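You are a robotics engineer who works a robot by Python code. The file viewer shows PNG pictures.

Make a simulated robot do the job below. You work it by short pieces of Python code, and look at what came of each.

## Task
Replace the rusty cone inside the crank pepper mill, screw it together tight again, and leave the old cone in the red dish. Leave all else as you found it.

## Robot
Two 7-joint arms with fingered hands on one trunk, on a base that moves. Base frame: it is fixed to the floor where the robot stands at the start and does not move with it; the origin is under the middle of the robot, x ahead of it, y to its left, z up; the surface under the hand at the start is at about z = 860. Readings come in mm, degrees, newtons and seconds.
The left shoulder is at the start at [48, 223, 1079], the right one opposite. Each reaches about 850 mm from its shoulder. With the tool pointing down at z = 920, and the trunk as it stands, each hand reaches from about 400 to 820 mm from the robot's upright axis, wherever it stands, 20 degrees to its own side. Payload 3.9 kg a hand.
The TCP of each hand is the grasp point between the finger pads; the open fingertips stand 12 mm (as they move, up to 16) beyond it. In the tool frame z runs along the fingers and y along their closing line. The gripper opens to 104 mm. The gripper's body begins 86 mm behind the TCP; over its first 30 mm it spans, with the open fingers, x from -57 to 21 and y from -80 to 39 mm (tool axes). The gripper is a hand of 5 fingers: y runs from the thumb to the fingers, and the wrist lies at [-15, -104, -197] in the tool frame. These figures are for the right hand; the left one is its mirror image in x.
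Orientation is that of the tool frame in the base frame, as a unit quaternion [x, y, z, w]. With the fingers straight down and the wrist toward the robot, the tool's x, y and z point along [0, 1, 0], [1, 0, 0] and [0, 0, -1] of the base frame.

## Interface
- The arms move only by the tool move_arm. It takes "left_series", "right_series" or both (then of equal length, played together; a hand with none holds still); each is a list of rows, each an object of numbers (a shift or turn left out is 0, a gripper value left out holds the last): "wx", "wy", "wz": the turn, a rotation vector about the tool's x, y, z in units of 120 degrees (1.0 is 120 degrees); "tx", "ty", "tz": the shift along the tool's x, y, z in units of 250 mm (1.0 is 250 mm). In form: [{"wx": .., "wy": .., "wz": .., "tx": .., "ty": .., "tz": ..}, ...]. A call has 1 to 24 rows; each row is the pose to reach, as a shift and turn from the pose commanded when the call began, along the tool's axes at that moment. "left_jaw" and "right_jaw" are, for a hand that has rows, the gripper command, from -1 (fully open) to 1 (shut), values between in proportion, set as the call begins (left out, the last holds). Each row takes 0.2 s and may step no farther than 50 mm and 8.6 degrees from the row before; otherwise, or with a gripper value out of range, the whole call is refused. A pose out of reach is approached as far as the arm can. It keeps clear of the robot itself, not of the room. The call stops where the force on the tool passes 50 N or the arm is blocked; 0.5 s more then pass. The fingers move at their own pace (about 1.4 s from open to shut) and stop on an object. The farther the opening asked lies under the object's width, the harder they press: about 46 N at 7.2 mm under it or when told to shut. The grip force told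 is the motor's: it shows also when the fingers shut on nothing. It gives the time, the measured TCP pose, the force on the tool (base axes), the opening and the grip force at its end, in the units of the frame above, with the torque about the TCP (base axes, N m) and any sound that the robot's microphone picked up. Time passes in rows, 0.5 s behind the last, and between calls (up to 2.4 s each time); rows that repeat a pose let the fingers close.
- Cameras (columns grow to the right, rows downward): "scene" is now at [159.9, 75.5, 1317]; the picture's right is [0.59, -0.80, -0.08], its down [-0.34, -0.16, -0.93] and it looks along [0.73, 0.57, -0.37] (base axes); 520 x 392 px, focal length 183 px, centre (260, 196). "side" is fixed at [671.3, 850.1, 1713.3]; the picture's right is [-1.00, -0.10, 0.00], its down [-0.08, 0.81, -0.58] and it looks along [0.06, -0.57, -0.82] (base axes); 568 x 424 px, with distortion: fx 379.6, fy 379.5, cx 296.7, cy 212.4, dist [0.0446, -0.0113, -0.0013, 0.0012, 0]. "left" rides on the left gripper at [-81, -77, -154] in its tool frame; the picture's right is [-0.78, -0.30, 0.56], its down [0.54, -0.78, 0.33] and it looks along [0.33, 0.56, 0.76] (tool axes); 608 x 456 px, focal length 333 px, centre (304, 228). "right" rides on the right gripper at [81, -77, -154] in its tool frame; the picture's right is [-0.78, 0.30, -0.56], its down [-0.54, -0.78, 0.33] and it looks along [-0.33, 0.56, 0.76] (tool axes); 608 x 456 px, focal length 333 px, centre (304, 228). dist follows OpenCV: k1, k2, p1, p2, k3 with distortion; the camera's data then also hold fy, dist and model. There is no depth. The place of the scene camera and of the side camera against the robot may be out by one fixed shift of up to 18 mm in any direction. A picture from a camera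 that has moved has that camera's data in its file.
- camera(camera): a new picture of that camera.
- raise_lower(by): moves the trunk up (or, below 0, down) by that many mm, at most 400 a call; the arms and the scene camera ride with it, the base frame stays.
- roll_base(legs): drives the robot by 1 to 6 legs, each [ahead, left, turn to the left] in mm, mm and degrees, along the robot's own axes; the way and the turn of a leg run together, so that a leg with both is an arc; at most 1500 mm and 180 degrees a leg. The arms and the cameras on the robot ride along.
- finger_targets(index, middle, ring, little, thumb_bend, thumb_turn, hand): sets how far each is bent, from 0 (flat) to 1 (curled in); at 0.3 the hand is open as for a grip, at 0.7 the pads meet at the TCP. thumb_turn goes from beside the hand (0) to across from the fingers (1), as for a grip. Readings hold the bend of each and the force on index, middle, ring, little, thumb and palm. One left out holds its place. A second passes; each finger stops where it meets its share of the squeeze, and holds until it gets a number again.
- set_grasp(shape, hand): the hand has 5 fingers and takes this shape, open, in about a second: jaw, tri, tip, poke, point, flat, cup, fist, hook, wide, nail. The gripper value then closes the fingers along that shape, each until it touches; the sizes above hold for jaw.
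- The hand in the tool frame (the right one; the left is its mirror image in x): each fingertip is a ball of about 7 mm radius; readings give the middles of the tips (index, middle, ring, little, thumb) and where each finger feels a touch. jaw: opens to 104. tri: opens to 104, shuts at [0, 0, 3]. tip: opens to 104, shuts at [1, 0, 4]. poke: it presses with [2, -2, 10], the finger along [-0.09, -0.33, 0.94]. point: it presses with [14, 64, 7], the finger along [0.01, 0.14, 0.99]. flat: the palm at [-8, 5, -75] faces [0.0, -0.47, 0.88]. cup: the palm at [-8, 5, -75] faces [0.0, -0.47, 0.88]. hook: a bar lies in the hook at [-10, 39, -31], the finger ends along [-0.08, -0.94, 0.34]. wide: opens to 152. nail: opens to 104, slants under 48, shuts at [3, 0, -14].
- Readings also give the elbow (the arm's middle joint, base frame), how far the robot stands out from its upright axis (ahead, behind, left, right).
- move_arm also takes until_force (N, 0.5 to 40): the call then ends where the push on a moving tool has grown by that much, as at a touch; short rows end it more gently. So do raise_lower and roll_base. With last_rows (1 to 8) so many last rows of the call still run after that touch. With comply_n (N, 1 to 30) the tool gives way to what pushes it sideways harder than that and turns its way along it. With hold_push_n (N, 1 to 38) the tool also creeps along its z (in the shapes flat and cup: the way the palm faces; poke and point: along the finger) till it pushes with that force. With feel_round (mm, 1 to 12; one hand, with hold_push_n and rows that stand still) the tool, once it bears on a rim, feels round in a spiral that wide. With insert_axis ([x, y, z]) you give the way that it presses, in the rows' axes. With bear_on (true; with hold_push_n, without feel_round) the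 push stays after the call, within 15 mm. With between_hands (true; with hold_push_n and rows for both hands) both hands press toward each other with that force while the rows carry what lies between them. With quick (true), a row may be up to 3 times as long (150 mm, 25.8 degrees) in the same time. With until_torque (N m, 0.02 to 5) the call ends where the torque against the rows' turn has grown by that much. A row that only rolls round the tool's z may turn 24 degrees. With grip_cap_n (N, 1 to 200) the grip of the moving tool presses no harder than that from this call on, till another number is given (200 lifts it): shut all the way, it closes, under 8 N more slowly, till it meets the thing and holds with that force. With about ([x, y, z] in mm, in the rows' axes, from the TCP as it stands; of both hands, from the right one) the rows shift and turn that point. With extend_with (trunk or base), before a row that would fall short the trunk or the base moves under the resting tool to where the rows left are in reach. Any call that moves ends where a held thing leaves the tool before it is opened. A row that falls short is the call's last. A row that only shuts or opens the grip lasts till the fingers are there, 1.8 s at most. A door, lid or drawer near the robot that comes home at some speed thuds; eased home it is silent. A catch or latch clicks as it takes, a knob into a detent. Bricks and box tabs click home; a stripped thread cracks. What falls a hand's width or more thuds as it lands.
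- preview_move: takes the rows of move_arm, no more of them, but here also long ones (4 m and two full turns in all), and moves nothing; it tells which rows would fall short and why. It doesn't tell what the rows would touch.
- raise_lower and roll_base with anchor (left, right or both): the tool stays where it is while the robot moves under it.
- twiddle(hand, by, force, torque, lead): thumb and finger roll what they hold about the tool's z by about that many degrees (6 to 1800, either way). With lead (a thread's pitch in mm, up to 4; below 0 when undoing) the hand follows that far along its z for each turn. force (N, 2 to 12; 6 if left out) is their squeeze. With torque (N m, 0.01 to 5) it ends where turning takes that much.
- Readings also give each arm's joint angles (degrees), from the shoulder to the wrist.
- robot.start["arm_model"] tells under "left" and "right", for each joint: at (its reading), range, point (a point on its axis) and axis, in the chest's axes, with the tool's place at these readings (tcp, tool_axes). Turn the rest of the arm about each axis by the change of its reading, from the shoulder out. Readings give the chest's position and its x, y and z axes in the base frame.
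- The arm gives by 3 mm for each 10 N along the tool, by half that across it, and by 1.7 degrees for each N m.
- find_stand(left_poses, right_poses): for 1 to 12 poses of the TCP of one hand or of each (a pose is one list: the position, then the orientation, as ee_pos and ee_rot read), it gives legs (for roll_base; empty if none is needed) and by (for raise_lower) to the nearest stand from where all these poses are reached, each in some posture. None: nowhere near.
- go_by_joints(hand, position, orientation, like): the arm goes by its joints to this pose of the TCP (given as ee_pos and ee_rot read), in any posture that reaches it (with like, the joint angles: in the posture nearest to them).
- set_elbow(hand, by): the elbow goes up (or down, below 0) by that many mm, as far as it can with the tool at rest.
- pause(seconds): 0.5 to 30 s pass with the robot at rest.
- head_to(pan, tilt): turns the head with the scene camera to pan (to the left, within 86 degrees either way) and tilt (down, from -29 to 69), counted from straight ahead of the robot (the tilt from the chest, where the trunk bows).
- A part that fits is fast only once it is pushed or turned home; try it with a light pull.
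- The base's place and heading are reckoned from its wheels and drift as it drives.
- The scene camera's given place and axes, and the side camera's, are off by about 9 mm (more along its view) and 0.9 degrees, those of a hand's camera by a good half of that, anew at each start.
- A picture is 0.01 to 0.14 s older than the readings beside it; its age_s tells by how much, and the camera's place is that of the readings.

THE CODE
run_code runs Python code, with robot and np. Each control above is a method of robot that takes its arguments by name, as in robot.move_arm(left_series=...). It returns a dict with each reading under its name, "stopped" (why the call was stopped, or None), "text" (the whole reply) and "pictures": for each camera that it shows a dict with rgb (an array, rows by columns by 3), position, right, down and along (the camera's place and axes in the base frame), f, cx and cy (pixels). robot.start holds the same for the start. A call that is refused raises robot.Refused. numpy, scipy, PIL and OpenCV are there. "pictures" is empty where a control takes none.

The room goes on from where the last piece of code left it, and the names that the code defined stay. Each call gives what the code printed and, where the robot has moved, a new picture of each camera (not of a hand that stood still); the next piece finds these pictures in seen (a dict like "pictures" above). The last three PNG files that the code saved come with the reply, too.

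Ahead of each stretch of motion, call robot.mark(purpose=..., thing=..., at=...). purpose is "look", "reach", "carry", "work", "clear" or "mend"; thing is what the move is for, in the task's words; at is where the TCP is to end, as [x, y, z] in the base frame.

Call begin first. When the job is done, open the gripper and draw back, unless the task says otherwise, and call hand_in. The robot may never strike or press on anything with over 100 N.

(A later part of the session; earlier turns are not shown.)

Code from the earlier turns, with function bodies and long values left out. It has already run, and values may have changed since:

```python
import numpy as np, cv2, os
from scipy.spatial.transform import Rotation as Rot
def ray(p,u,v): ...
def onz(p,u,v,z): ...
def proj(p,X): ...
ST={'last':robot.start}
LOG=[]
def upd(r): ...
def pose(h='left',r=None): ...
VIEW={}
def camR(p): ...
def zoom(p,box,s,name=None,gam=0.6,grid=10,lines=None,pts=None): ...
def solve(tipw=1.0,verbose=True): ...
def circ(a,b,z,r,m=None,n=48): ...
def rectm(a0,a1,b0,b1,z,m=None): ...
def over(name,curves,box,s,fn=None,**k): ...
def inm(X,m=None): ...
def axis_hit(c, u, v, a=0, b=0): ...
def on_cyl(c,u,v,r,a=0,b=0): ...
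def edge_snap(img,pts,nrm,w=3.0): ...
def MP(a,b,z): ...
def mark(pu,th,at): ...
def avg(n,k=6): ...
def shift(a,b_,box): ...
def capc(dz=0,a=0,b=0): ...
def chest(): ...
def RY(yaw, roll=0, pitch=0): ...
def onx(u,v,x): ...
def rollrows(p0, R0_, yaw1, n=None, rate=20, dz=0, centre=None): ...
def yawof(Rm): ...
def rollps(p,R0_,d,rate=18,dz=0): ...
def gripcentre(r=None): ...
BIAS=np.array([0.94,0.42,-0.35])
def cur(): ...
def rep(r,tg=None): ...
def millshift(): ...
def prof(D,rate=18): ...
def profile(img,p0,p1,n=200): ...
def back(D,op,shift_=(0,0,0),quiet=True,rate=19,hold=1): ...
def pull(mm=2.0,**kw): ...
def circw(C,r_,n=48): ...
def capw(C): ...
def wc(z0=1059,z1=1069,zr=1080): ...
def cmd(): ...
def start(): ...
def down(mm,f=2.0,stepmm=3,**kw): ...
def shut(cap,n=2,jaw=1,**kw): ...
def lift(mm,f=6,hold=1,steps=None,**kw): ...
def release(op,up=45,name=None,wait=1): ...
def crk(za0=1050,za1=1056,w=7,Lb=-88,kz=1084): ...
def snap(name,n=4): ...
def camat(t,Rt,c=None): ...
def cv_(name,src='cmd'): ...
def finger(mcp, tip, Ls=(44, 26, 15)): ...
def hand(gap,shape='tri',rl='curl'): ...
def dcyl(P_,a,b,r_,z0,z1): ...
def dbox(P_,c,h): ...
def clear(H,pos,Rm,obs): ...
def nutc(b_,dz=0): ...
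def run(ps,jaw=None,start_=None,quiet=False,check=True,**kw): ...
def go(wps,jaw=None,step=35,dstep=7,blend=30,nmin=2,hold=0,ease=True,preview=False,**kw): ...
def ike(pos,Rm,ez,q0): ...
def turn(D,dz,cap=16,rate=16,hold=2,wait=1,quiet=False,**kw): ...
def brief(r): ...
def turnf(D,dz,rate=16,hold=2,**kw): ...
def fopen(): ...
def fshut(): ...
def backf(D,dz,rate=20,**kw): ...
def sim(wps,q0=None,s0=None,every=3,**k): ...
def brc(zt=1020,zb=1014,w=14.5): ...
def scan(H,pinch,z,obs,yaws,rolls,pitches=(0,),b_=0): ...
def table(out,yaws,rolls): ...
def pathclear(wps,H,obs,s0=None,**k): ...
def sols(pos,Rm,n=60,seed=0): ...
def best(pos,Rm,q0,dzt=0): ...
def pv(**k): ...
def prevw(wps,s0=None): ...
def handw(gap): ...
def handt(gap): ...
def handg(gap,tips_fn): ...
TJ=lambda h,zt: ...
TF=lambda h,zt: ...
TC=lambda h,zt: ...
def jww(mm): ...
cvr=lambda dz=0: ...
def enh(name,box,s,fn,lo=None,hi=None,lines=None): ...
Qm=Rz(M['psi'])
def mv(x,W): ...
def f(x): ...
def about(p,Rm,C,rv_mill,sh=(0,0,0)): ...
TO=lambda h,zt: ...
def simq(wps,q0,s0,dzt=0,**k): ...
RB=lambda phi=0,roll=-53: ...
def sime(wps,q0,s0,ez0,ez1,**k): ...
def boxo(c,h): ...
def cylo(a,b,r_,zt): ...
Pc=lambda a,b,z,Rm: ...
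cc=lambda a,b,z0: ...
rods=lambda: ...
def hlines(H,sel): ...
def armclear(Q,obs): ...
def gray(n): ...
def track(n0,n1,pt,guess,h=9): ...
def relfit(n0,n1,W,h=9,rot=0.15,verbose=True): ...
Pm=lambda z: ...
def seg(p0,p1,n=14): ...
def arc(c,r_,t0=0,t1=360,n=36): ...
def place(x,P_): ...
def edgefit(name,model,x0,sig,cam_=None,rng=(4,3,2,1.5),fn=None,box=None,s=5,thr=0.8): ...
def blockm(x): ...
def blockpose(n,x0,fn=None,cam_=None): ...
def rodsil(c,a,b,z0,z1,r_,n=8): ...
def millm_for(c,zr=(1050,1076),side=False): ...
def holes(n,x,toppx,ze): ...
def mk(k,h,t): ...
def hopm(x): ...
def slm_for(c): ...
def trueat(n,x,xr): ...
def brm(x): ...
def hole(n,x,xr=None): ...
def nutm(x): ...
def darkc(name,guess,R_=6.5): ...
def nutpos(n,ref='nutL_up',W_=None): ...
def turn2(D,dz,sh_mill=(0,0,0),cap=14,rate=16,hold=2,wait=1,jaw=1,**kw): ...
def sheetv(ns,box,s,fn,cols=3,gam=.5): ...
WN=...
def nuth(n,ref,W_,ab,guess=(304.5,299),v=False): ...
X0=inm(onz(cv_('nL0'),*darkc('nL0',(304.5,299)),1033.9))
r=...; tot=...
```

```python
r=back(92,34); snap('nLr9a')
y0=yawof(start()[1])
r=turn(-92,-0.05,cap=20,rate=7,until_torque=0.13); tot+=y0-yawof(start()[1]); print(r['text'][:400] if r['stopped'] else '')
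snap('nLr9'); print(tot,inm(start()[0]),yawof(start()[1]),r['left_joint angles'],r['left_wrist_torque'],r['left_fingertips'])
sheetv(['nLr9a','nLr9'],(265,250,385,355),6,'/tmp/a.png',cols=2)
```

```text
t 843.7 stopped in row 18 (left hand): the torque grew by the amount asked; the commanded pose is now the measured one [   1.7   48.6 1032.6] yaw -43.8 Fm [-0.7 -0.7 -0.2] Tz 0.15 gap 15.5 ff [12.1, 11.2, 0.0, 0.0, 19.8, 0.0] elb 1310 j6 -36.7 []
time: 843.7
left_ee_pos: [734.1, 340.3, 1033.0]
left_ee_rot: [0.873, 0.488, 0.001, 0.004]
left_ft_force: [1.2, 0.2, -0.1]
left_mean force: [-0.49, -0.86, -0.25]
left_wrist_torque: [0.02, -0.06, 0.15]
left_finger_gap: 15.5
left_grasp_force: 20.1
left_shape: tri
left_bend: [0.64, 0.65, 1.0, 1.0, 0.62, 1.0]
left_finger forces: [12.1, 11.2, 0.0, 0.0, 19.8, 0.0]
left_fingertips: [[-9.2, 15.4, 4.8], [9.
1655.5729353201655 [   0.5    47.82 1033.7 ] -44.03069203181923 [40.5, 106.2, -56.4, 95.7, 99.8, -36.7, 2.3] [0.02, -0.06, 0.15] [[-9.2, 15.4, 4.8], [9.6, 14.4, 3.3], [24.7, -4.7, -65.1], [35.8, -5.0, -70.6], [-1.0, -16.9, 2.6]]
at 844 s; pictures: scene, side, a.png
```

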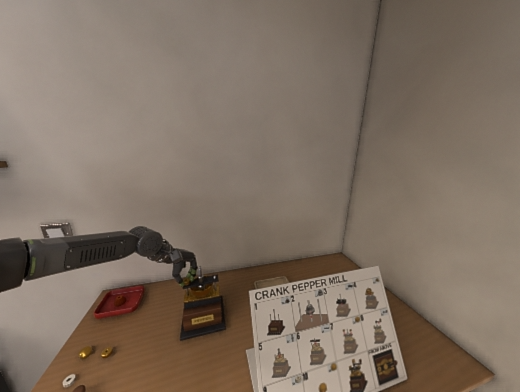

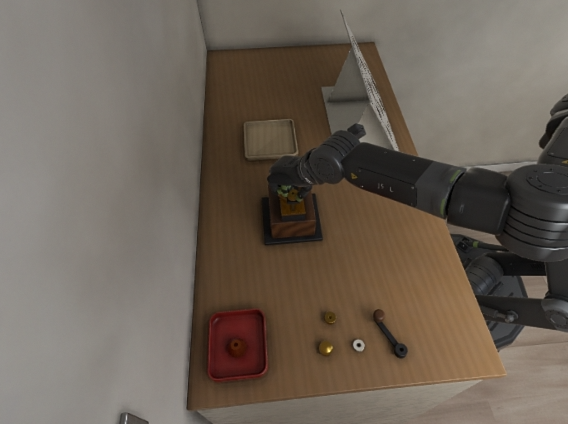

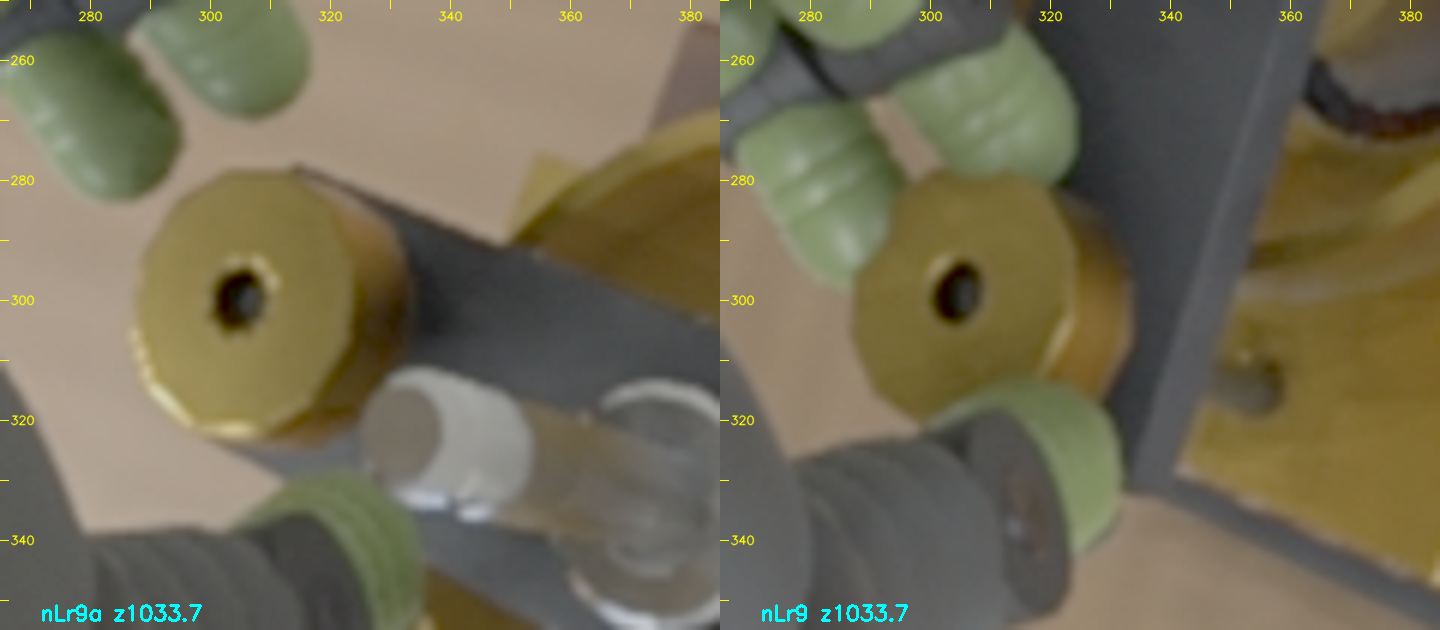

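```python
for r_ in LOG:
    if 'left_joint angles' not in r_: continue
    pp,RR=pose('left',r_); m=inm(pp+BIAS); t_=r_['time']
    if (abs(m[0])<5 and abs(abs(m[1])-48)<5 and m[2]<1036 and t_<420 and (r_['left_grasp_force']>3)) or (t_<110 and np.hypot(*m[:2])<5 and m[2]<1083):
        print(t_,m.round(1),round(yawof(RR),1),'T',r_['left_wrist_torque'],'gf',r_['left_grasp_force'],r_['left_finger forces'],r_['left_shape'],(r_['stopped'] or '')[:70])
```

```text
13.4 [   2.1    2.6 1078.9] -0.2 T [0.04, 0.0, -0.01] gf 0.1 [0.0, 0.0, 0.0, 0.1, 0.0, 0.1] tip 
76.7 [   0.3    1.4 1079.1] -90.6 T [0.0, 0.01, -0.06] gf 0.0 [0.0, 0.1, 0.0, 0.0, 0.0, 0.1] tri 
78.3 [  -0.6   -0.9 1078.6] -89.9 T [-0.02, 0.0, -0.03] gf 14.5 [7.2, 5.2, 0.0, 0.0, 12.0, 0.0] tri 
81.3 [  -0.2   -0.7 1079. ] 30.2 T [-0.03, -0.03, -0.05] gf 19.5 [11.7, 10.1, 0.1, 0.0, 17.8, 0.0] tri 
84.2 [  -1.    -3.2 1076.9] -90.1 T [0.07, -0.04, 0.04] gf 0.1 [0.0, 0.1, 0.1, 0.0, 0.0, 0.0] tri 
87.2 [   1.4   -0.2 1079. ] 30.3 T [0.0, -0.01, -0.04] gf 16.2 [10.7, 8.4, 0.0, 0.0, 13.3, 0.0] tri 
91.5 [  -0.3   -0.2 1079.2] -90.0 T [0.0, 0.02, -0.02] gf 0.0 [0.0, 0.0, 0.0, 0.0, 0.0, 0.0] tri 
94.5 [  -0.7   -0.4 1079.8] 30.0 T [0.02, -0.01, -0.05] gf 16.2 [8.0, 9.2, 0.1, 0.1, 15.5, 0.1] tri 
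97.8 [  -0.6   -0.3 1080.6] -90.0 T [-0.05, 0.03, -0.01] gf 0.1 [0.0, 0.0, 0.0, 0.0, 0.1, 0.1] tri 
101.3 [   0.1   -0.8 1081.6] 30.0 T [0.06, -0.03, -0.03] gf 16.1 [8.2, 7.4, 0.0, 0.0, 14.5, 0.0] tri 
104.9 [  -0.4   -1.8 1079.9] -115.1 T [0.01, -0.01, 0.01] gf 0.1 [0.0, 0.0, 0.0, 0.1, 0.0, 0.1] tri 
109.1 [  -0.4   -0.5 1080.2] 64.9 T [-0.01, 0.01, -0.03] gf 15.5 [9.9, 7.7, 0.0, 0.0, 13.5, 0.0] tri 
109.8 [  -0.4   -0.6 1080.6] 64.9 T [0.04, -0.03, -0.03] gf 16.2 [9.7, 7.9, 0.1, 0.1, 13.3, 0.0] tri 
216.8 [   1.4   48.7 1032.8] -42.9 T [0.01, 0.01, 0.04] gf 15.5 [8.7, 6.8, 0.1, 0.1, 13.6, 0.0] tri 
217.5 [   1.    48.5 1032.6] -40.1 T [0.02, -0.04, -0.04] gf 15.1 [9.2, 6.7, 0.0, 0.0, 14.9, 0.0] tri 
218.0 [   1.1   48.3 1032.9] -37.1 T [-0.05, 0.01, -0.03] gf 15.5 [9.3, 5.5, 0.1, 0.0, 14.8, 0.0] tri 
218.5 [   1.3   48.4 1032.9] -34.1 T [0.0, 0.03, 0.0] gf 14.8 [9.6, 5.2, 0.1, 0.1, 14.8, 0.1] tri 
219.2 [   1.6   48.8 1032.9] -31.0 T [-0.06, -0.03, -0.02] gf 18.2 [10.4, 4.9, 0.1, 0.0, 16.0, 0.0] tri 
219.8 [   1.5   48.5 1033. ] -28.2 T [-0.03, -0.01, -0.04] gf 22.7 [13.0, 8.4, 0.0, 0.0, 20.3, 0.1] tri 
220.3 [   1.5   48.4 1033.1] -25.3 T [-0.03, 0.0, -0.03] gf 21.7 [12.6, 8.4, 0.1, 0.0, 20.2, 0.0] tri 
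228.1 [  -0.3   47.9 1035. ] 54.0 T [0.0, -0.01, -0.03] gf 13.9 [5.7, 7.0, 0.1, 0.0, 13.3, 0.1] tri 
233.7 [  -0.3   49.2 1034.2] 54.3 T [0.04, 0.01, -0.04] gf 14.2 [5.0, 8.4, 0.0, 0.0, 13.6, 0.0] tri 
240.3 [  -0.9   48.6 1035.6] 53.9 T [0.03, 0.01, -0.01] gf 13.6 [6.2, 7.8, 0.0, 0.0, 10.9, 0.0] tri 
252.8 [   0.5   46.4 1035.6] 54.0 T [-0.02, 0.0, 0.01] gf 13.8 [7.9, 6.4, 0.0, 0.0, 12.1, 0.1] tri 
258.4 [  -1.1   47.5 1035.6] 47.8 T [0.0, 0.0, -0.03] gf 13.8 [6.5, 7.8, 0.0, 0.0, 13.4, 0.0] tri 
338.2 [  -1.4  -46.4 1035.2] -54.2 T [-0.01, 0.0, -0.04] gf 6.4 [2.4, 3.5, 0.0, 0.1, 8.0, 0.0] fingers 
347.1 [   0.4  -45.8 1034. ] -54.0 T [0.02, -0.01, 0.01] gf 8.0 [2.1, 4.0, 0.1, 0.0, 8.8, 0.1] fingers 
349.1 [  -2.2  -48.  1035.6] 40.0 T [-0.01, 0.01, -0.02] gf 6.2 [1.5, 4.2, 0.0, 0.1, 6.6, 0.0] fingers 
377.5 [  -0.2  -45.3 1035.6] -53.9 T [0.05, 0.01, -0.04] gf 7.6 [2.8, 3.4, 0.0, 0.0, 8.0, 0.0] fingers
at 844 s; pictures: none, as the robot has not moved
```

```python
rows=[dict(wz=d/120) for d in (1.5,3,4.5,6,7.5,7.5,7.5)]
r=upd(robot.move_arm(left_series=rows,until_torque=0.09)); brief(r); print(r['left_wrist_torque'],r['left_fingertips'])
snap('nLr10'); sheetv(['nLr9','nLr10'],(275,265,345,335),11,'/tmp/a.png',cols=2); millshift()
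```

```text
t 845.6 None [   1.4   48.6 1032.8] yaw -51.2 Fm [ 0.2 -0.3  0.1] Tz 0.21 gap 15.4 ff [11.7, 10.9, 0.0, 0.0, 19.3, 0.0] elb 1304 j6 -38.5 []
[0.01, -0.04, 0.21] [[-9.2, 15.4, 4.8], [8.9, 15.3, 3.4], [24.7, -4.7, -65.1], [35.8, -5.0, -70.6], [-0.6, -17.3, 2.9]]
mill shift px [ 0.01 -0.06  1.  ] [-0.02  0.03  1.  ]
at 846 s; pictures: scene, left, side, a.png
```

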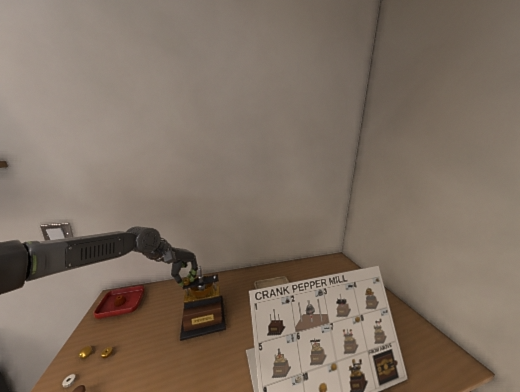

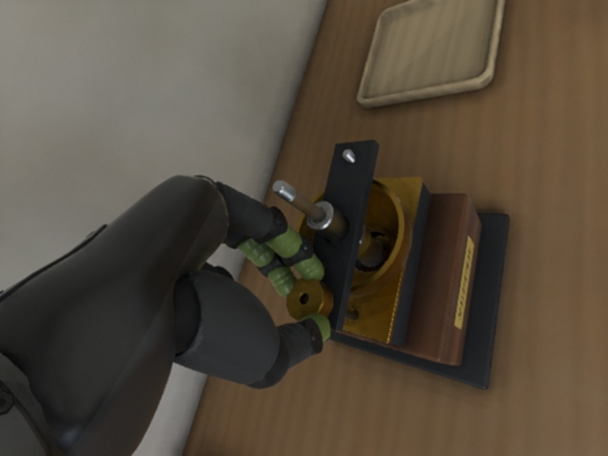

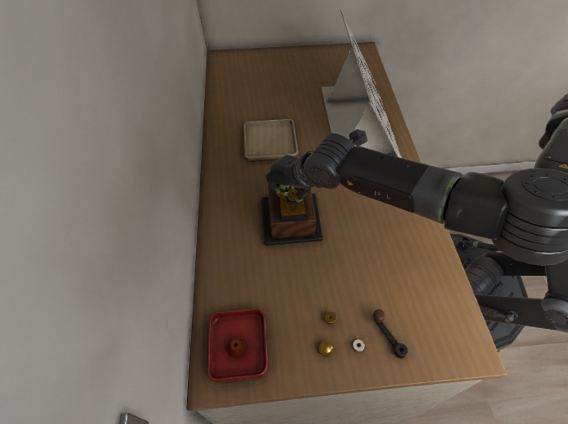

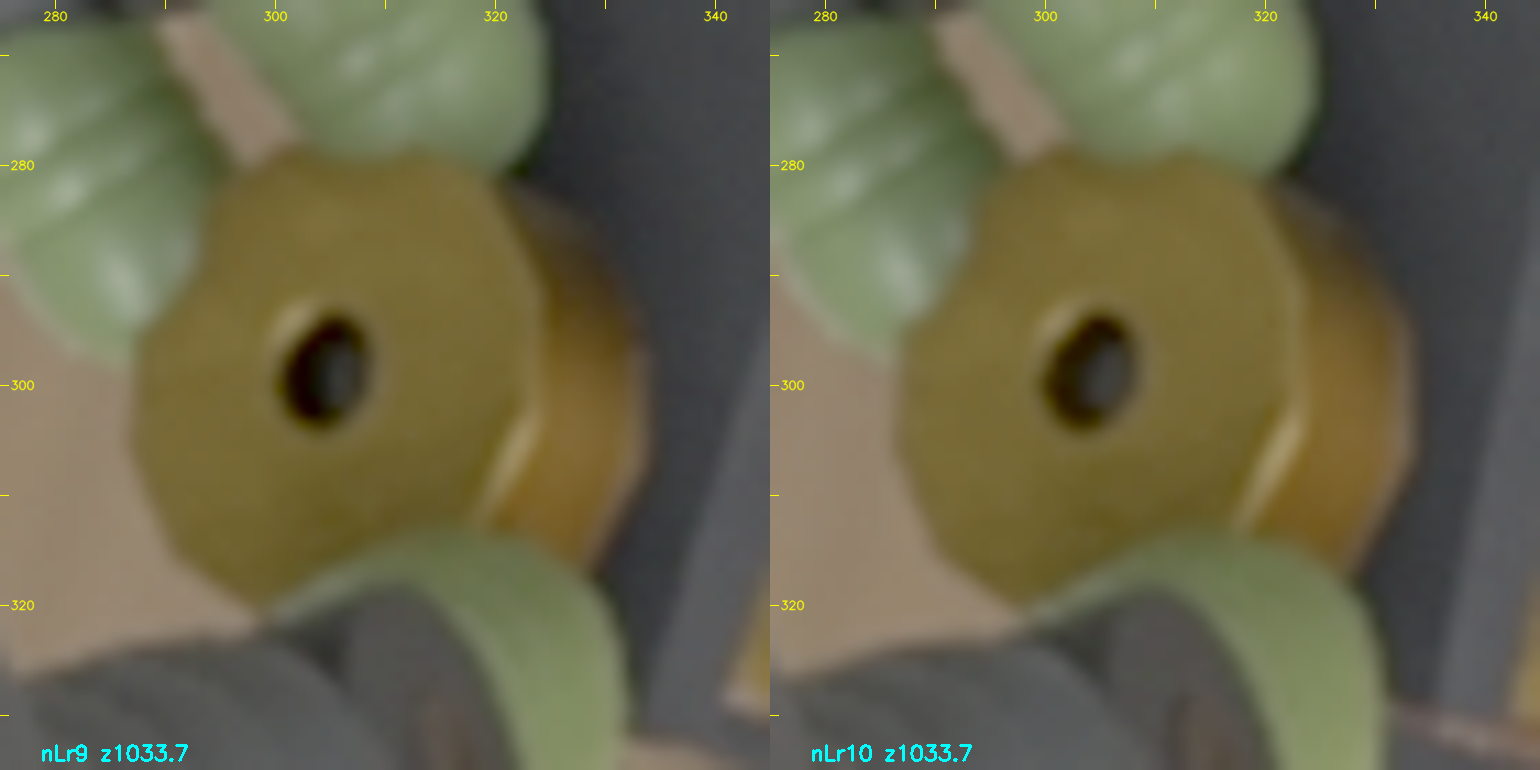

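```python
print([l for r_ in LOG[-6:] for l in r_['text'].split('\n') if not l.startswith(('time','left_','right_','trunk travel','robot x','stands out','chest','head pan','left joints allow'))])
for r_ in LOG:
    if 'left_joint angles' not in r_: continue
    pp,RR=pose('left',r_); m=inm(pp+BIAS); t_=r_['time']
    if 317<t_<400:
        print(t_,m.round(1),round(yawof(RR),1),'T',r_['left_wrist_torque'][2],'gf',r_['left_grasp_force'],r_['left_finger forces'],r_['left_shape'],r_['left_bend'],r_['left_joint angles'],round(r_['left_elbow'][2]))
```

```text
['stopped in row 18 (left hand): the torque grew by the amount asked; the commanded pose is now the measured one']
318.8 [  7.1 291.2 880.6] 28.3 T 0.01 gf 14.1 [7.8, 5.8, 0.0, 0.0, 12.5, 0.0] tri [0.63, 0.63, 1.0, 1.0, 0.63, 1.0] [30.8, 106.5, -84.2, 88.4, 50.9, -32.4, 106.1] 1303
320.3 [  9.7 291.7 876.6] 28.3 T -0.01 gf 13.6 [7.8, 6.8, 0.0, 0.0, 13.2, 0.0] tri [0.63, 0.64, 1.0, 1.0, 0.62, 1.0] [30.7, 105.7, -84.4, 87.5, 50.7, -32.2, 106.2] 1301
323.0 [  9.5 291.5 921.2] 27.8 T 0.03 gf 0.1 [0.0, 0.0, 0.0, 0.1, 0.0, 0.0] tri [0.54, 0.54, 0.95, 0.96, 0.55, 1.0] [30.3, 111.7, -80.2, 91.5, 57.2, -33.9, 99.2] 1329
326.4 [  -0.9  -48.3 1092.2] -19.9 T -0.01 gf 0.1 [0.0, 0.1, 0.0, 0.0, 0.1, 0.1] tri [0.56, 0.56, 0.95, 0.96, 0.55, 1.0] [-9.5, 104.9, 5.8, 99.5, 74.3, -58.7, 54.3] 1319
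327.7 [  -0.9  -48.  1092.4] -19.9 T -0.01 gf 0.0 [0.0, 0.1, 0.0, 0.0, 0.1, 0.1] fingers [0.56, 0.56, 0.85, 0.86, 0.55, 1.0] [-9.5, 105.0, 5.8, 99.5, 74.3, -58.7, 54.3] 1322
328.2 [  -0.9  -48.  1092.4] -19.9 T 0.01 gf 0.0 [0.0, 0.1, 0.1, 0.1, 0.0, 0.0] fingers [0.56, 0.56, 0.8, 0.82, 0.55, 1.0] [-9.5, 105.0, 5.8, 99.5, 74.3, -58.7, 54.3] 1322
334.2 [  -0.9  -48.  1092.2] -19.9 T 0.02 gf 0.1 [0.0, 0.1, 0.0, 0.0, 0.0, 0.0] fingers [0.56, 0.56, 0.13, 0.13, 0.52, 1.0] [-9.5, 105.0, 5.8, 99.5, 74.3, -58.7, 54.3] 1322
336.9 [  -0.2  -48.3 1033. ] -54.1 T 0.04 gf 0.1 [0.0, 0.1, 0.0, 0.1, 0.1, 0.0] fingers [0.56, 0.56, 0.03, 0.06, 0.55, 1.0] [-9.0, 93.3, 4.6, 90.8, 92.9, -48.2, 0.4] 1257
338.2 [  -1.4  -46.4 1035.2] -54.2 T -0.04 gf 6.4 [2.4, 3.5, 0.0, 0.1, 8.0, 0.0] fingers [0.6, 0.63, 0.03, 0.06, 0.66, 1.0] [-8.8, 93.2, 4.6, 90.8, 92.9, -48.4, 0.3] 1257
341.4 [  -0.8  -48.  1037.1] 39.7 T -0.05 gf 6.2 [2.1, 3.7, 0.0, 0.1, 6.7, 0.0] fingers [0.6, 0.62, 0.03, 0.06, 0.66, 1.0] [-43.1, 126.6, 17.8, 90.0, 83.1, -75.9, 118.9] 1372
343.1 [  -0.   -48.1 1036.9] 39.7 T 0.0 gf 0.0 [0.0, 0.0, 0.1, 0.0, 0.0, 0.0] fingers [0.56, 0.56, 0.03, 0.06, 0.52, 1.0] [-43.0, 126.6, 17.7, 89.8, 83.0, -75.9, 118.6] 1370
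345.8 [   0.8  -47.2 1034.4] -54.0 T -0.01 gf 0.0 [0.0, 0.1, 0.0, 0.1, 0.1, 0.0] fingers [0.56, 0.56, 0.03, 0.06, 0.52, 1.0] [-5.6, 97.9, -3.4, 90.9, 98.2, -43.3, -0.5] 1277
347.1 [   0.4  -45.8 1034. ] -54.0 T 0.01 gf 8.0 [2.1, 4.0, 0.1, 0.0, 8.8, 0.1] fingers [0.59, 0.62, 0.03, 0.06, 0.68, 1.0] [-5.4, 97.9, -3.5, 90.8, 98.2, -43.4, -0.6] 1277
349.1 [  -2.2  -48.  1035.6] 40.0 T -0.02 gf 6.2 [1.5, 4.2, 0.0, 0.1, 6.6, 0.0] fingers [0.59, 0.63, 0.03, 0.06, 0.68, 1.0] [-43.0, 126.6, 17.8, 90.3, 82.7, -76.1, 119.4] 1372
350.9 [  -0.1  -46.7 1037.4] 39.9 T -0.04 gf 0.1 [0.0, 0.1, 0.1, 0.0, 0.1, 0.1] fingers [0.56, 0.56, 0.03, 0.06, 0.51, 1.0] [-42.8, 126.5, 17.7, 90.1, 82.8, -76.1, 118.9] 1372
353.3 [  -0.3  -47.2 1035.2] -53.8 T -0.04 gf 0.1 [0.0, 0.0, 0.0, 0.0, 0.0, 0.1] fingers [0.56, 0.56, 0.03, 0.06, 0.51, 1.0] [-5.9, 97.2, -2.2, 90.9, 97.0, -44.3, 0.3] 1276
354.5 [  -1.9  -46.3 1036.4] -53.8 T 0.01 gf 8.0 [2.5, 3.9, 0.1, 0.0, 9.8, 0.1] fingers [0.58, 0.62, 0.03, 0.06, 0.68, 1.0] [-5.9, 97.2, -2.2, 91.0, 97.0, -44.4, 0.3] 1277
356.5 [  -0.8  -48.7 1037.1] 40.0 T -0.03 gf 6.2 [1.9, 3.6, 0.0, 0.1, 6.7, 0.0] fingers [0.59, 0.62, 0.03, 0.06, 0.68, 1.0] [-43.0, 126.7, 17.9, 90.0, 83.0, -76.2, 119.1] 1370
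358.6 [   0.4  -47.5 1038.2] 40.0 T 0.0 gf 0.0 [0.0, 0.1, 0.0, 0.0, 0.1, 0.1] fingers [0.56, 0.56, 0.03, 0.06, 0.51, 1.0] [-42.6, 126.5, 17.7, 89.9, 83.0, -76.2, 118.7] 1371
361.1 [   0.1  -47.7 1035.4] -53.8 T -0.03 gf 0.1 [0.0, 0.1, 0.0, 0.1, 0.1, 0.2] fingers [0.56, 0.56, 0.03, 0.06, 0.51, 1.0] [-9.0, 97.3, 0.2, 90.8, 96.8, -43.8, 0.5] 1281
362.4 [   0.4  -46.2 1036.2] -53.8 T -0.01 gf 5.9 [1.5, 2.8, 0.1, 0.0, 6.7, 0.1] fingers [0.59, 0.63, 0.03, 0.06, 0.68, 1.0] [-8.5, 97.2, -0.1, 90.8, 96.7, -44.1, 0.4] 1281
364.5 [  -0.7  -48.9 1036.9] 40.0 T 0.0 gf 5.6 [2.4, 3.4, 0.0, 0.1, 5.9, 0.0] fingers [0.59, 0.63, 0.03, 0.06, 0.68, 1.0] [-43.4, 126.6, 17.9, 90.3, 82.5, -75.9, 119.7] 1373
366.3 [  -0.5  -47.4 1037.2] 40.0 T 0.0 gf 0.0 [0.0, 0.0, 0.0, 0.0, 0.0, 0.1] fingers [0.56, 0.56, 0.03, 0.06, 0.52, 1.0] [-43.2, 126.4, 17.8, 90.2, 82.5, -75.9, 119.4] 1373
368.9 [   0.3  -47.9 1034.2] -53.9 T 0.01 gf 0.0 [0.0, 0.0, 0.0, 0.0, 0.0, 0.1] fingers [0.56, 0.56, 0.03, 0.06, 0.51, 1.0] [-5.4, 97.4, -3.2, 91.0, 97.5, -43.7, -0.1] 1279
370.2 [  -0.6  -45.  1036.1] -54.1 T -0.02 gf 8.1 [2.1, 4.4, 0.0, 0.0, 9.4, 0.1] fingers [0.59, 0.62, 0.03, 0.06, 0.68, 1.0] [-5.0, 97.4, -3.4, 91.0, 97.5, -43.8, -0.2] 1279
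372.2 [  -1.   -48.2 1037.6] 40.1 T -0.02 gf 4.6 [1.3, 3.8, 0.0, 0.0, 4.5, 0.0] fingers [0.6, 0.63, 0.03, 0.06, 0.67, 1.0] [-43.1, 126.9, 17.5, 90.2, 82.8, -75.9, 119.6] 1374
374.0 [   0.7  -47.7 1038. ] 40.0 T 0.02 gf 0.1 [0.0, 0.0, 0.1, 0.0, 0.0, 0.1] fingers [0.56, 0.56, 0.03, 0.06, 0.49, 1.0] [-42.9, 126.8, 17.4, 90.1, 82.9, -75.9, 119.3] 1372
376.2 [   0.2  -46.7 1034.4] -53.9 T -0.02 gf 0.0 [0.0, 0.0, 0.1, 0.0, 0.0, 0.0] fingers [0.56, 0.56, 0.03, 0.06, 0.49, 1.0] [-5.5, 97.1, -2.9, 90.9, 97.2, -43.9, 0.0] 1278
377.5 [  -0.2  -45.3 1035.6] -53.9 T -0.04 gf 7.6 [2.8, 3.4, 0.0, 0.0, 8.0, 0.0] fingers [0.58, 0.63, 0.03, 0.06, 0.68, 1.0] [-5.5, 97.2, -2.8, 90.9, 97.2, -44.0, 0.0] 1278
379.8 [  -2.1  -50.2 1037.1] 40.0 T -0.03 gf 6.8 [3.1, 4.5, 0.0, 0.0, 6.3, 0.0] fingers [0.59, 0.62, 0.03, 0.06, 0.67, 1.0] [-43.3, 127.2, 17.5, 89.9, 83.4, -75.7, 119.3] 1375
381.9 [   0.8  -49.9 1037.4] 40.0 T -0.05 gf 0.0 [0.0, 0.0, 0.0, 0.0, 0.1, 0.1] fingers [0.56, 0.56, 0.03, 0.06, 0.48, 1.0] [-43.0, 127.0, 17.4, 89.8, 83.4, -75.7, 119.0] 1374
384.8 [   0.6  -48.3 1036.9] -53.8 T -0.02 gf 0.2 [0.0, 0.1, 0.0, 0.1, 0.1, 0.0] fingers [0.56, 0.56, 0.03, 0.06, 0.48, 1.0] [-7.0, 97.9, -1.8, 90.9, 97.8, -43.7, 0.3] 1280
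386.1 [  -1.3  -47.7 1036.8] -53.9 T 0.01 gf 7.9 [3.5, 3.1, 0.0, 0.1, 8.3, 0.0] fingers [0.6, 0.63, 0.03, 0.06, 0.67, 1.0] [-7.0, 97.9, -1.8, 90.9, 97.8, -43.8, 0.2] 1280
388.2 [  -0.4  -47.9 1037.2] 39.7 T -0.01 gf 6.5 [3.1, 3.1, 0.0, 0.0, 6.4, 0.1] fingers [0.61, 0.63, 0.03, 0.06, 0.67, 1.0] [-42.7, 126.8, 17.2, 90.2, 83.1, -75.5, 119.0] 1374
390.0 [  -0.3  -48.3 1038.4] 39.7 T 0.01 gf 0.1 [0.0, 0.0, 0.0, 0.0, 0.0, 0.1] fingers [0.56, 0.56, 0.03, 0.06, 0.5, 1.0] [-42.6, 126.7, 17.2, 90.1, 83.1, -75.6, 118.7] 1375
392.2 [   0.5  -45.7 1036.2] -53.9 T -0.02 gf 0.0 [0.0, 0.0, 0.0, 0.0, 0.1, 0.1] fingers [0.56, 0.56, 0.03, 0.06, 0.5, 1.0] [-6.3, 97.8, -2.8, 90.7, 98.0, -43.3, -0.3] 1281
393.5 [  -0.8  -45.3 1037.4] -54.0 T -0.02 gf 5.7 [2.3, 2.5, 0.1, 0.0, 7.3, 0.1] fingers [0.58, 0.62, 0.03, 0.06, 0.68, 1.0] [-6.2, 97.8, -2.8, 90.8, 98.0, -43.5, -0.2] 1281
395.5 [  -2.7  -48.6 1038.4] 40.2 T -0.03 gf 5.7 [3.0, 2.8, 0.1, 0.0, 6.0, 0.1] fingers [0.58, 0.64, 0.03, 0.06, 0.68, 1.0] [-42.8, 127.6, 16.9, 90.1, 83.8, -75.9, 119.3] 1376
396.3 [  -1.4  -48.  1040.2] 40.1 T -0.03 gf 5.0 [2.6, 2.4, 0.0, 0.0, 5.7, 0.0] fingers [0.58, 0.64, 0.03, 0.06, 0.68, 1.0] [-42.6, 127.6, 16.9, 90.0, 83.9, -76.0, 119.0] 1376
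397.5 [  -0.   -48.9 1041.4] 40.0 T 0.04 gf 0.1 [0.0, 0.1, 0.0, 0.1, 0.1, 0.0] fingers [0.54, 0.56, 0.03, 0.06, 0.53, 1.0] [-42.3, 127.5, 16.9, 89.9, 83.9, -76.0, 118.7] 1374
399.3 [  -0.2  -47.6 1036.6] -54.1 T 0.0 gf 0.0 [0.0, 0.1, 0.1, 0.0, 0.0, 0.1] fingers [0.56, 0.56, 0.0, 0.01, 0.54, 0.99] [-8.2, 98.1, -1.2, 90.5, 98.7, -43.2, -0.8] 1284
at 846 s; pictures: none, as the robot has not moved
```

```python
p,Rm=start(); print(inm(p),yawof(Rm))
wps=[(MP(0.5,48.5,1062),RY(-49)),(MP(0,85,1085),RY(-35)),(MP(-35,220,1030),RY(5)),(MP(-59.7,279,950),RY(28)),(MP(-59.7,281,900),RY(28))]
bl=[12,25,60,30]
for H in (hand(34),hand(34,rl='flat'),hand(34,'jaw')):
    _=pathclear(wps,H,['rod','rodR','sleeve','bowl','box','dish','capP','knob','table'],blend=bl)
print(clear(hand(36,rl='flat'),MP(-59.7,281,874.7),RY(28),['capP','knob','table','dish']))
Q_=simq(wps,ST['last']['left_joint angles'],start(),blend=bl); print(Q_[::2,:11].round(0))
go(wps,blend=bl,preview=True)
for r_ in LOG:
    if 'left_joint angles' not in r_: continue
    pp,RR=pose('left',r_); m=inm(pp+BIAS); t_=r_['time']
    if 404<t_<425:
        print(t_,m.round(1),round(yawof(RR),1),'gf',r_['left_grasp_force'],r_['left_shape'],r_['left_bend'],r_['left_joint angles'],round(r_['left_elbow'][2]))
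```

```text
[   0.42   47.93 1033.7 ] -51.53208135717006
min clear ((4.5, 'sleeve', 'index'), array([   0.,   48., 1037.]))
min clear ((4.5, 'sleeve', 'index'), array([   0.,   48., 1037.]))
min clear ((6.9, 'sleeve', 'index'), array([   0.,   48., 1037.]))
[(3.2, 'table', 'thumb'), (16.4, 'capP', 'middle'), (46.3, 'knob', 'thumb'), (69.1, 'dish', 'ring')]
[[  44.  105.  -56.   92.  107.  -41.  -11.    0.  496.  462. 1304.]
 [  42.  111.  -54.   96.  102.  -41.    4.    0.  478.  472. 1330.]
 [  39.  118.  -58.  101.   96.  -36.   21.    0.  454.  479. 1360.]
 [  38.  123.  -65.  105.   84.  -32.   42.    0.  436.  482. 1380.]
 [  40.  125.  -71.  108.   72.  -34.   63.    0.  424.  488. 1383.]
 [  43.  125.  -79.  110.   60.  -38.   82.    0.  421.  496. 1373.]
 [  47.  121.  -88.  109.   50.  -43.   99.    0.  429.  500. 1352.]
 [  49.  116.  -97.  106.   41.  -42.  110.    0.  449.  496. 1327.]]
16 every row is in reach
404.1 [   1.8  -48.3 1039.2] 39.9 gf 0.0 fingers [0.56, 0.56, 0.0, 0.01, 0.54, 1.0] [-42.6, 127.8, 16.2, 89.5, 84.2, -75.1, 118.8] 1378
406.5 [   1.3  -46.3 1037.6] -54.1 gf 0.0 fingers [0.56, 0.56, 0.0, 0.01, 0.55, 1.0] [-5.9, 99.2, -4.6, 91.0, 99.6, -41.9, -0.8] 1289
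407.8 [  -1.   -45.8 1039.9] -54.3 gf 9.4 fingers [0.57, 0.65, 0.0, 0.01, 0.68, 0.99] [-6.0, 99.2, -4.4, 90.9, 99.6, -41.9, -0.8] 1289
409.7 [  -1.6  -48.  1039.6] 40.1 gf 10.1 fingers [0.57, 0.65, 0.0, 0.01, 0.68, 0.99] [-42.5, 128.3, 15.4, 90.3, 84.2, -74.4, 119.9] 1378
411.2 [   0.5  -48.1 1039.4] 40.0 gf 0.1 fingers [0.45, 0.56, 0.0, 0.01, 0.56, 1.0] [-42.6, 128.4, 15.5, 90.0, 84.3, -74.3, 119.6] 1380
413.3 [  -0.6  -49.  1036.9] -54.0 gf 0.1 fingers [0.56, 0.56, 0.0, 0.01, 0.54, 1.0] [-7.6, 98.9, -2.6, 90.8, 99.4, -42.4, -0.5] 1288
414.5 [   0.2  -48.1 1038.1] -54.0 gf 11.3 fingers [0.59, 0.63, 0.0, 0.01, 0.68, 0.99] [-7.4, 98.9, -2.7, 90.8, 99.3, -42.4, -0.5] 1288
416.4 [   0.2  -48.  1038. ] 39.9 gf 9.6 fingers [0.6, 0.63, 0.0, 0.01, 0.68, 1.0] [-42.1, 128.4, 15.1, 90.2, 84.6, -74.2, 119.3] 1380
418.1 [   0.6  -48.  1042.6] 39.7 gf 0.1 fingers [0.56, 0.56, 0.0, 0.01, 0.54, 1.0] [-41.8, 128.3, 15.1, 90.0, 84.6, -74.3, 118.9] 1381
420.1 [  -1.1  -47.7 1037.4] -53.8 gf 0.1 fingers [0.56, 0.56, 0.0, 0.01, 0.54, 1.0] [-4.1, 98.9, -5.6, 91.3, 99.0, -42.3, -0.2] 1285
421.3 [   0.4  -47.1 1038.4] -54.0 gf 9.4 fingers [0.59, 0.63, 0.0, 0.01, 0.67, 1.0] [-4.0, 99.0, -5.6, 91.2, 99.0, -42.3, -0.2] 1285
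423.2 [  -1.1  -47.3 1039. ] 40.1 gf 9.8 fingers [0.6, 0.64, 0.0, 0.01, 0.67, 1.0] [-41.8, 128.1, 15.3, 90.3, 84.2, -74.7, 119.5] 1381
424.5 [   0.5  -48.6 1040.8] 39.7 gf 0.0 fingers [0.56, 0.56, 0.0, 0.01, 0.56, 1.0] [-41.6, 128.1, 15.3, 90.2, 84.3, -74.6, 119.1] 1381
at 846 s; pictures: scene, side
```

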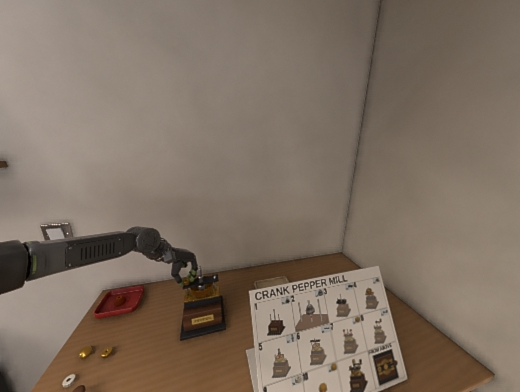

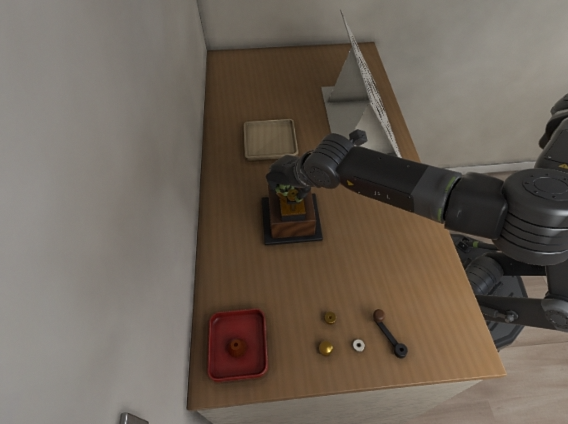

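```python
mark('clear','left thumb nut',MP(0.5,48.5,1062))
r=upd(robot.finger_targets(index=0.56,middle=0.56,thumb_bend=0.55,ring=0,little=0,hand='left')); print(r['left_bend'],r['left_finger forces'],r['left_wrist_torque'],r['stopped'])
snap('nLr11'); sheetv(['nLr10','nLr11'],(275,265,345,335),11,'/tmp/a.png',cols=2)
if max(r['left_finger forces'])<1:
    mark('reach','right thumb nut',MP(-59.7,281,874.7))
    wps=[(MP(0.5,48.5,1062),RY(-49)),(MP(3,85,1085),RY(-30)),(MP(-20,215,1030),RY(14)),(MP(-59.7,279,950),RY(28)),(MP(-59.7,281,900),RY(28))]
    r=go(wps,blend=bl,hold=1,grip_cap_n=40); print(r['left_bend'],r['left_shape'],r['left_fingertips'])
    snap('nRr1'); c=cv_('nRr1')
    zoom(VIEW['nRr1'],(230,220,400,370),5,'/tmp/b.png',gam=.5,lines=[proj(c,circ(-59.7,280.9,875.3,12.4)),proj(c,circ(-59.7,280.9,875.3,3))])
```

```text
[0.56, 0.56, 0.88, 0.9, 0.54, 1.0] [0.0, 0.0, 0.1, 0.1, 0.0, 0.0] [0.0, -0.01, 0.03] None
t 851.4 stop None | mill [-59.93 280.06 900.06] yaw 27.8 err [-0.23 -0.94  0.06] rot [-0.19 -0.08 -0.18] F [ 0.18 -1.06  0.1 ]  Tq [0.   0.   0.07] gap 38.1 gf 0.1 ff [0.1, 0.1, 0.0, 0.0, 0.0, 0.0] tips [[-6.1, 23.7, 4.2], [10.0, 27.1, 3.8], [7.0, -27.0, 2.8]] 
   joints [42.4, 114.7, -94.4, 106.0, 38.7, -39.7, 116.0] elbow [ 459.  485. 1334.]
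[0.56, 0.56, 0.0, 0.0, 0.54, 1.0] fingers [[-6.1, 23.7, 4.2], [10.0, 27.1, 3.8], [33.0, 98.2, -24.5], [53.5, 76.2, -36.1], [7.0, -27.0, 2.8]]
at 851 s; pictures: scene, left, side, a.png, b.png
```

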